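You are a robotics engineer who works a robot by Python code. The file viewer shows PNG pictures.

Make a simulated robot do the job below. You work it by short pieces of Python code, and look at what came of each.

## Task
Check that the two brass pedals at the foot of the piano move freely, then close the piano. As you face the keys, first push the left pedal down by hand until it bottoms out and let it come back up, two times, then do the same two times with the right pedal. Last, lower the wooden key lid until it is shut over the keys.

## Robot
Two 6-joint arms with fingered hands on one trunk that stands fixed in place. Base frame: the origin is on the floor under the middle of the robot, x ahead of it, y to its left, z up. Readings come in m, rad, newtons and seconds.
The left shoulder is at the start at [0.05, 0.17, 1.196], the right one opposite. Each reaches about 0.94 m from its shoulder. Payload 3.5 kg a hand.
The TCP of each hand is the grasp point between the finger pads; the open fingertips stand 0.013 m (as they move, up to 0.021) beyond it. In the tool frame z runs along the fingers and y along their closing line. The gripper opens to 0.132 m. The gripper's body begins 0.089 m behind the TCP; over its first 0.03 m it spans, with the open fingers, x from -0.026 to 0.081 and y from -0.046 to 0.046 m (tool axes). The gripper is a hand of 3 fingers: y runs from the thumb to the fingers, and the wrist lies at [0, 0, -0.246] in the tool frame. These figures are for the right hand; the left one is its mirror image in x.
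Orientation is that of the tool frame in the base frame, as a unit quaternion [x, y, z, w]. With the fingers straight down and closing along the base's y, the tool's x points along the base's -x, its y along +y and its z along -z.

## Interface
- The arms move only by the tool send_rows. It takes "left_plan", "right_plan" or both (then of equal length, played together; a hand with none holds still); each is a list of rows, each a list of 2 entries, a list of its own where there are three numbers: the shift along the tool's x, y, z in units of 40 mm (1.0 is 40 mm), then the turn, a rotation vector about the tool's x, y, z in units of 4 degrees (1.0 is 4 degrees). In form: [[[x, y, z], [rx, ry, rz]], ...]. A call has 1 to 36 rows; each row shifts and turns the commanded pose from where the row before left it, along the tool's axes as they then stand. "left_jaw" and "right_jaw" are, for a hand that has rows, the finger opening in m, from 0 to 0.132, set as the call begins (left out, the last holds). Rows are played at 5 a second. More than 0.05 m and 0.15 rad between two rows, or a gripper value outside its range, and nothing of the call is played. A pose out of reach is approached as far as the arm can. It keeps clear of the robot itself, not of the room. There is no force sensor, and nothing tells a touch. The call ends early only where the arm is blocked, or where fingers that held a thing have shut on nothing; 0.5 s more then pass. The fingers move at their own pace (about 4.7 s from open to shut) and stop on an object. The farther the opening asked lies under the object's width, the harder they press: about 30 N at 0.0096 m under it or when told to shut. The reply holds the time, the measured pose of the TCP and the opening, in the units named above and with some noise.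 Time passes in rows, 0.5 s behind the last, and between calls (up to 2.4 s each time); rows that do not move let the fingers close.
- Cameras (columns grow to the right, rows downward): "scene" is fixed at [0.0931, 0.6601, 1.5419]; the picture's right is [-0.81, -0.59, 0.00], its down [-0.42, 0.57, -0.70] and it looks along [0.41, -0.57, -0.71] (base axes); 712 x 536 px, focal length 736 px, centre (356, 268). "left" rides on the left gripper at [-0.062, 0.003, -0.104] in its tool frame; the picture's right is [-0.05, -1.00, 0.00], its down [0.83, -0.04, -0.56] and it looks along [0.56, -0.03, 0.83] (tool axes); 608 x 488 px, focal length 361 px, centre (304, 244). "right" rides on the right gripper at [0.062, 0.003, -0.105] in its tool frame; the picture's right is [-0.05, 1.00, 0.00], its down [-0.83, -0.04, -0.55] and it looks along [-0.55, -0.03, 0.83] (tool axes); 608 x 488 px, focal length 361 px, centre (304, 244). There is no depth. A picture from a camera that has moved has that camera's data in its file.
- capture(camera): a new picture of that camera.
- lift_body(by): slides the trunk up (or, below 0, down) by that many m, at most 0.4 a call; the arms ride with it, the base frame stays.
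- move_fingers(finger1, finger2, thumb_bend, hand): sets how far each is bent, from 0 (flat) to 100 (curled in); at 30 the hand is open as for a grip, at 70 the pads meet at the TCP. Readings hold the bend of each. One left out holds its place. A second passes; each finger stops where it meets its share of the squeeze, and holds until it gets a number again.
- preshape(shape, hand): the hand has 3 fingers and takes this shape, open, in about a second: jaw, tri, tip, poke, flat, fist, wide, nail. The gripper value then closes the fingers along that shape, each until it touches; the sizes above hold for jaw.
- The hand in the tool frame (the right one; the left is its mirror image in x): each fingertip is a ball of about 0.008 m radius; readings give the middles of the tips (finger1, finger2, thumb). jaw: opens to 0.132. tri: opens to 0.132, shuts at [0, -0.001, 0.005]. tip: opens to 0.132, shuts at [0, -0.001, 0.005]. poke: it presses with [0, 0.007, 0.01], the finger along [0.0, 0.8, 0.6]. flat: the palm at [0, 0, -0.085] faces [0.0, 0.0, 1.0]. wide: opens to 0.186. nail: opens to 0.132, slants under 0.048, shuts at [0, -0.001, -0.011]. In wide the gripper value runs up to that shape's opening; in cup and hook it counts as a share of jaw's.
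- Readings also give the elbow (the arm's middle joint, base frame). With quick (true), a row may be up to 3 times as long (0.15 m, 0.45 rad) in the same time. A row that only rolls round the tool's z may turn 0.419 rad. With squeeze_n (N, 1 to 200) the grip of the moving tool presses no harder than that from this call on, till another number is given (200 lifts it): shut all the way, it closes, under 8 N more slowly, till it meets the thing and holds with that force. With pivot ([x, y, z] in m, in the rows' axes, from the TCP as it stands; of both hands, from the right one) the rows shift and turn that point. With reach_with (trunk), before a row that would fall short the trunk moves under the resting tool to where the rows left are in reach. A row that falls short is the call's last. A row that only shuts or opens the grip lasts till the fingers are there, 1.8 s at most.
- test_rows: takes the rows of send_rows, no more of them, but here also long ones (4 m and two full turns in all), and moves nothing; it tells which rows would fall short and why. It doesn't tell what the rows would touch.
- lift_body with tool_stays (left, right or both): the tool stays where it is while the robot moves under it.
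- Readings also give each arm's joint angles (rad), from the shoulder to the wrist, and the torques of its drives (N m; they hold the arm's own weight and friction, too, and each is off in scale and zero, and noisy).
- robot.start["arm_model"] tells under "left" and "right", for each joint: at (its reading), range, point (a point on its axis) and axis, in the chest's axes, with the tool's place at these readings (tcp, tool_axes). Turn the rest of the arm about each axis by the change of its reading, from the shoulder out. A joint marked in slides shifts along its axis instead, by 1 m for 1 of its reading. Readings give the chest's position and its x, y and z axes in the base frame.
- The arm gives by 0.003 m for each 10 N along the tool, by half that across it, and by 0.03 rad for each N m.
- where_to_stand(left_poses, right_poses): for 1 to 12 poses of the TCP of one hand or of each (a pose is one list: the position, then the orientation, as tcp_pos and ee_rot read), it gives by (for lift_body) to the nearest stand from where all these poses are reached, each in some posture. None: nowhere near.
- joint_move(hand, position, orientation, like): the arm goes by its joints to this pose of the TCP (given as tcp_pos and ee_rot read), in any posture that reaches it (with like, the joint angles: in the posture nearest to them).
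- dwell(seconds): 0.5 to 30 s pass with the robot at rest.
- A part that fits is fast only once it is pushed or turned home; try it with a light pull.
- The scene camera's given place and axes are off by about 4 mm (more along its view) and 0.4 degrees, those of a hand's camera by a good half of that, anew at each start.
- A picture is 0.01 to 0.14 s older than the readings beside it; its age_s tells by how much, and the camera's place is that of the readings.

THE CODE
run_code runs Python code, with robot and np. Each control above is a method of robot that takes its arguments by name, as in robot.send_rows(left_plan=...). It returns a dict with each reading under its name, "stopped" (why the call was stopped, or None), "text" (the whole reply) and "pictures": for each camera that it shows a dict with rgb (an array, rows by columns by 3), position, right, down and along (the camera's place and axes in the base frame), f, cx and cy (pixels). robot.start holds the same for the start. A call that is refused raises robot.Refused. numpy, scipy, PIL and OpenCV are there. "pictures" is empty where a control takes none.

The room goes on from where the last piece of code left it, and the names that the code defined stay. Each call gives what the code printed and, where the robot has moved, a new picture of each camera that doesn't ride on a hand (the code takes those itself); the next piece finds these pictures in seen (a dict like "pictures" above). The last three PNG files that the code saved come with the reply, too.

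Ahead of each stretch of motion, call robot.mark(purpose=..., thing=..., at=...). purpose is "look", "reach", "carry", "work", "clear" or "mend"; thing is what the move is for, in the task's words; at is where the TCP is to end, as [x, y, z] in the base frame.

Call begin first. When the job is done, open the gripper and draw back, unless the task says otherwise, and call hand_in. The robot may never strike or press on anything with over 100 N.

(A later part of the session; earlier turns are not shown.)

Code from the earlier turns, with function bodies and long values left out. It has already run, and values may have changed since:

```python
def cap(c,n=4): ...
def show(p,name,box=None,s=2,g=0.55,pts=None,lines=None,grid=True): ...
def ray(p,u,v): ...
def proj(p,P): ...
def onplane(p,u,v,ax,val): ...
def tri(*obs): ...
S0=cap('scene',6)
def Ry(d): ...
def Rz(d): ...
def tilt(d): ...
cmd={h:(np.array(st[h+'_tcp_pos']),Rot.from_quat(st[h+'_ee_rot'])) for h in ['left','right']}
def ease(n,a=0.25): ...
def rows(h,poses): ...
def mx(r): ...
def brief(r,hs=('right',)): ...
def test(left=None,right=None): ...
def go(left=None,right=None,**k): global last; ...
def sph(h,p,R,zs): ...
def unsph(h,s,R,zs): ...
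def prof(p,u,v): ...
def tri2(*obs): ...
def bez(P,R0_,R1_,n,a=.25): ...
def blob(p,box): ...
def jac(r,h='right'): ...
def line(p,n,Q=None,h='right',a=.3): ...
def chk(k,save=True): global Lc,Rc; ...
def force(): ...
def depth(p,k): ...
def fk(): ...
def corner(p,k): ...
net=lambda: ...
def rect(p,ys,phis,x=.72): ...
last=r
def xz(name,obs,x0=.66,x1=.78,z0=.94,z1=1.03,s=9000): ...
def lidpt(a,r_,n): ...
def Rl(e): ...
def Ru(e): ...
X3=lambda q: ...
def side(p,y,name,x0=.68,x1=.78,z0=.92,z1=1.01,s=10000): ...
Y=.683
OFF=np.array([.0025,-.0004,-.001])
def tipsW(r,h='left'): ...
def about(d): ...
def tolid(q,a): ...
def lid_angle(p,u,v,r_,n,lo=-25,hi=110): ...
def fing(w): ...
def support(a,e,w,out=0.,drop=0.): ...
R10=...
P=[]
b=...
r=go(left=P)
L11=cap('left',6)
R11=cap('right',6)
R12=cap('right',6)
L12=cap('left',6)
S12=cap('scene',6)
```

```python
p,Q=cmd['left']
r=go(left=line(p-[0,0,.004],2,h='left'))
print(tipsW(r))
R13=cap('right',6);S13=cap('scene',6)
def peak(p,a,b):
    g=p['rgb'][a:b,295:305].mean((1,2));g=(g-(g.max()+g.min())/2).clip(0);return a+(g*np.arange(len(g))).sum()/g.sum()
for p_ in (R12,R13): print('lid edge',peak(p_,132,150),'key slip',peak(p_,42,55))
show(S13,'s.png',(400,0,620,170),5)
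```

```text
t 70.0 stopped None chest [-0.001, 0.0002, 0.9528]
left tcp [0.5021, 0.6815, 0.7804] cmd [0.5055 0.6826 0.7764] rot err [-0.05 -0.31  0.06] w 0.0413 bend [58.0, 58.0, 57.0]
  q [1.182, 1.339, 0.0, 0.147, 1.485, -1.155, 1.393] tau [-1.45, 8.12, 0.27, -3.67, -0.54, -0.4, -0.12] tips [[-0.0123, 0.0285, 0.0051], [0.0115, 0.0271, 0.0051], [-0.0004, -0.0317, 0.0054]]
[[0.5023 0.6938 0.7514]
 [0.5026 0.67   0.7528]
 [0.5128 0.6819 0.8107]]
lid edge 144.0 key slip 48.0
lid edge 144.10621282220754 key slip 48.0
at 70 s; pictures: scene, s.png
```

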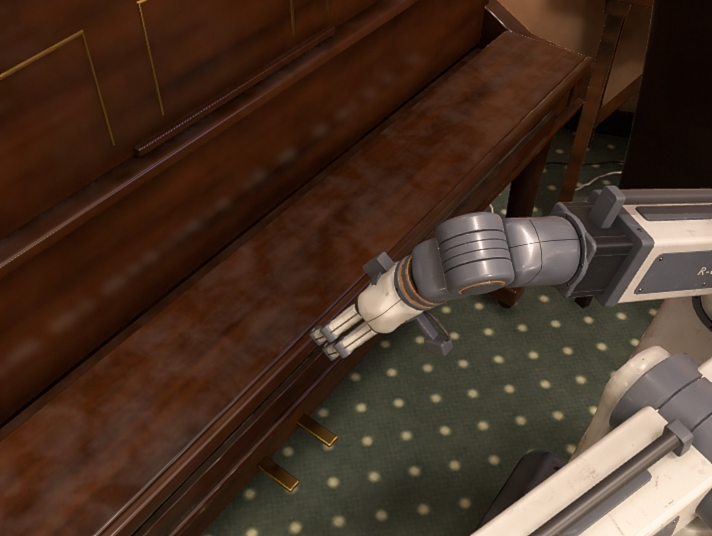

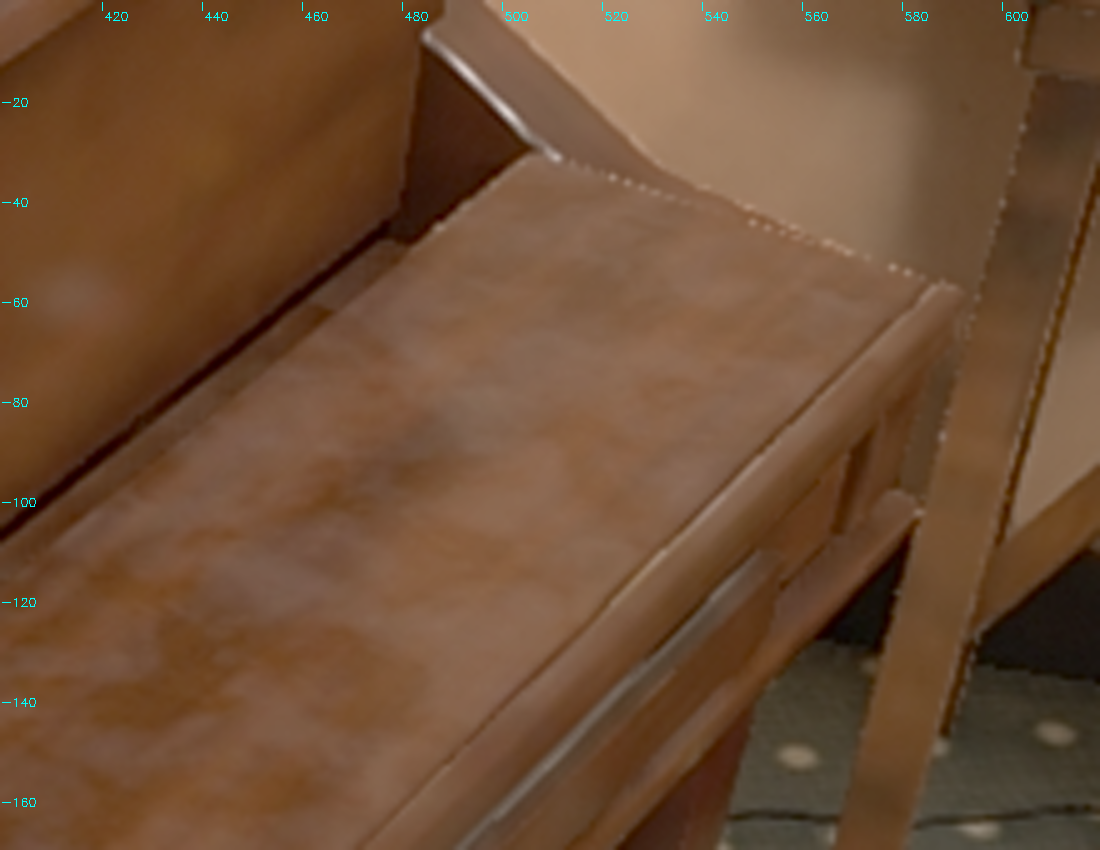

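```python
p,Q=cmd['left']
PL=bez([p,p+[-.005,0,.014],p+[-.06,-.005,.02],[.37,.66,.82]],Q,Q,12,.4)
PR=line([.405,.195,.92],12,a=.4)
test(PL,PR)
if robot.test_rows(left_plan=rows('left',PL),right_plan=rows('right',PR))['text'].startswith('every'):
    robot.mark(purpose="clear",thing="wooden key lid",at=[.37,.66,.82])
    r=go(PL,PR,left_jaw=0.12,right_jaw=0.12)
    S14=cap('scene',4);show(S14,'s.png');show(cap('left'),'l.png',s=1);show(cap('right'),'r.png',s=1)
    print('lid change',np.abs(S14['rgb'][20:110,480:600]-S13['rgb'][20:110,480:600]).mean(),'pedal change',np.abs(S14['rgb'][415:495,262:340]-S0['rgb'][415:495,262:340]).mean())
```

```text
L max (np.float64(0.017050653533015988), np.float64(0.0))
R max (np.float64(0.007520267221638895), np.float64(0.0))
every row is in reach
left fingertips at the last pose, as now bent (base frame): [[0.368, 0.671, 0.793], [0.368, 0.647, 0.794], [0.379, 0.659, 0.852]]
right fingertips at the last pose, as now bent (base frame): [[0.397, 0.234, 0.91], [0.417, 0.234, 0.924], [0.406, 0.157, 0.918]]
t 73.6 stopped None chest [-0.0009, 0.0004, 0.9527]
left tcp [0.369, 0.6583, 0.8205] cmd [0.37 0.66 0.82] rot err [-0.05 -0.08  0.06] w 0.1194 bend [34.0, 34.0, 34.0]
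  q [1.419, 1.393, 0.0, 0.082, 1.424, -1.393, 1.421] tau [-0.21, 9.93, 0.2, -3.27, 0.69, -0.21, -0.09] tips [[-0.012, 0.0682, 0.0046], [0.0126, 0.0677, 0.006], [0.0004, -0.0695, 0.0043]]
right tcp [0.4031, 0.1963, 0.9223] cmd [0.405 0.195 0.92 ] rot err [-0.15  0.19  0.07] w 0.1195 bend [34.0, 34.0, 34.0]
  q [-1.065, 1.946, 0.0, 0.03, -0.565, -1.585, -0.621] tau [0.35, 12.36, -0.47, 8.23, -0.51, 0.3, -0.03] tips [[0.0114, 0.0666, 0.0048], [-0.0115, 0.0676, 0.0047], [0.0005, -0.0689, 0.0039]]
lid change 0.4836856995884774 pedal change 11.161431623931623
at 74 s; pictures: scene, s.png, l.png, r.png
```

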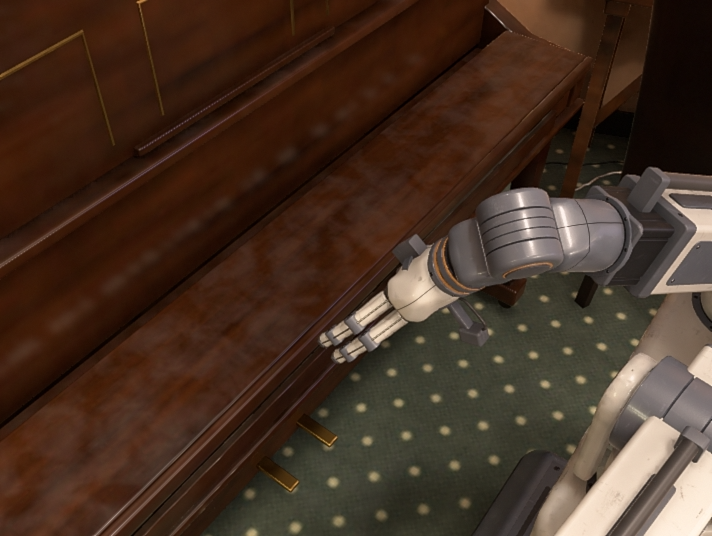

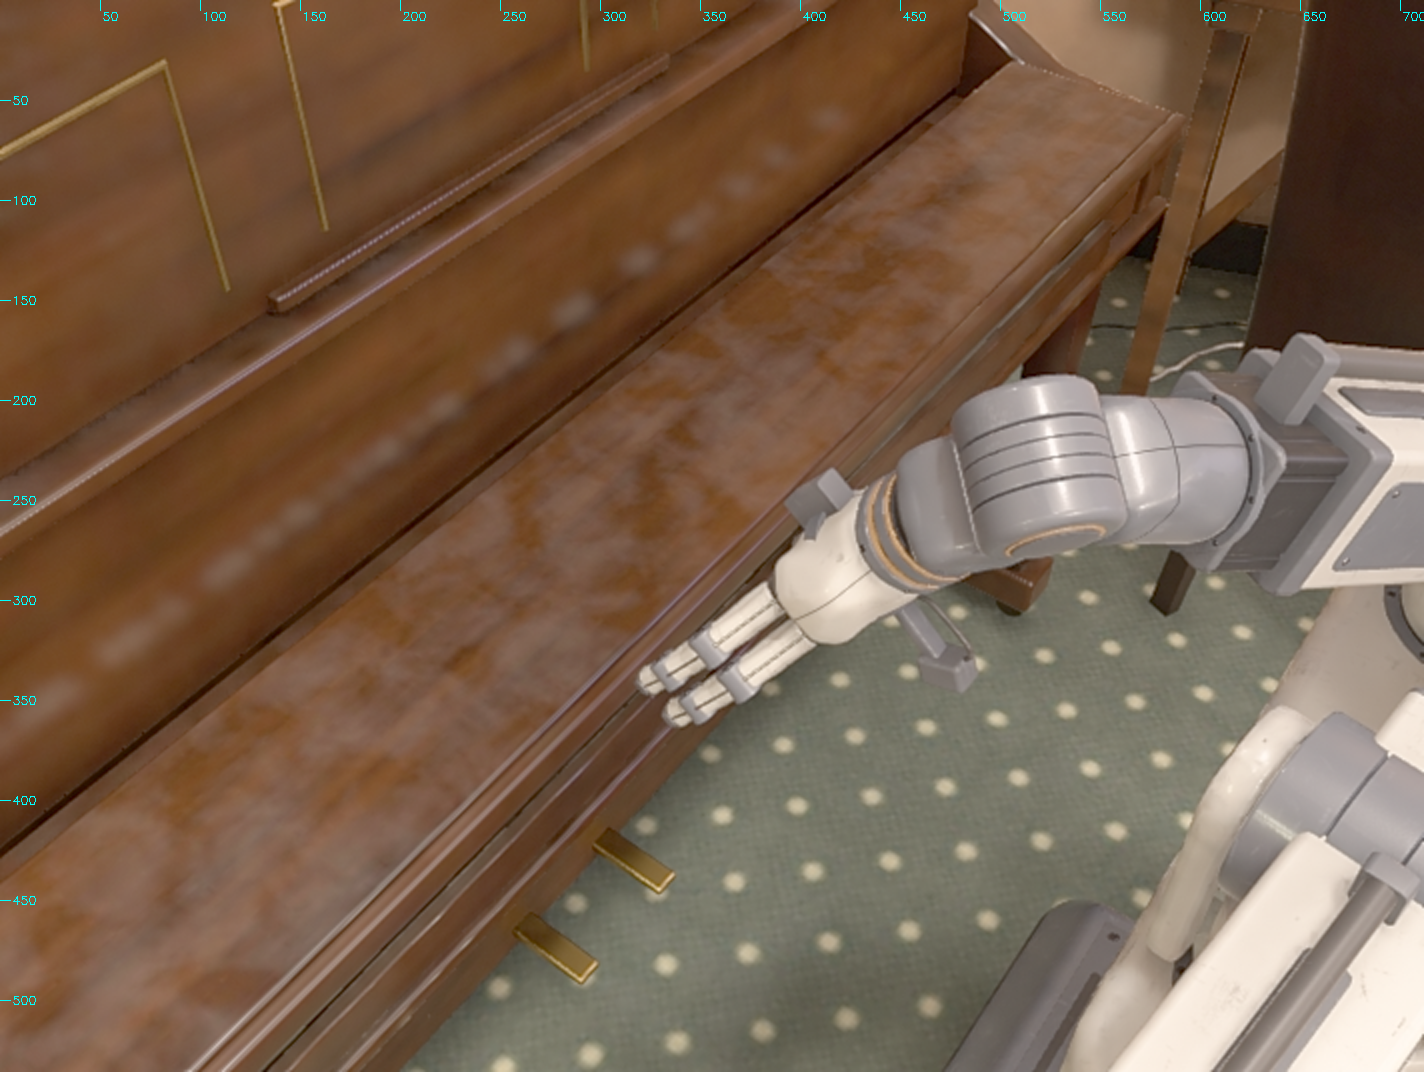

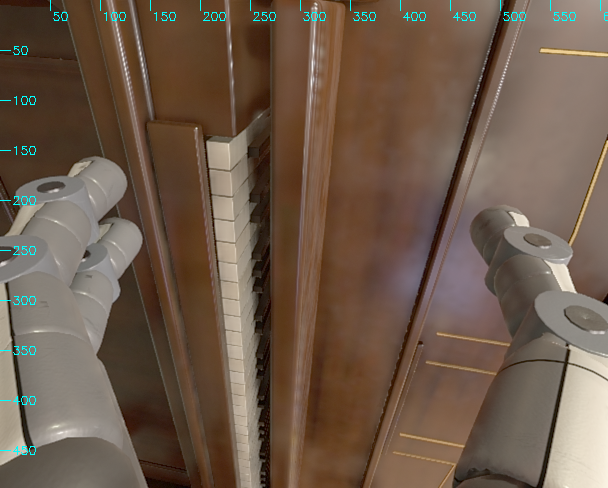

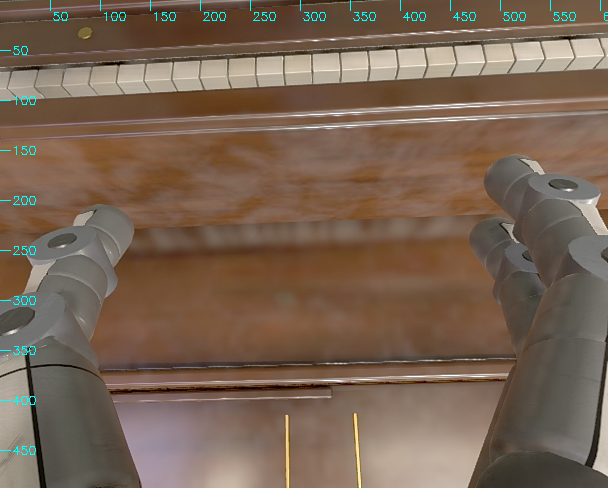

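Request:
hand_in()

```text
Handed in.
```

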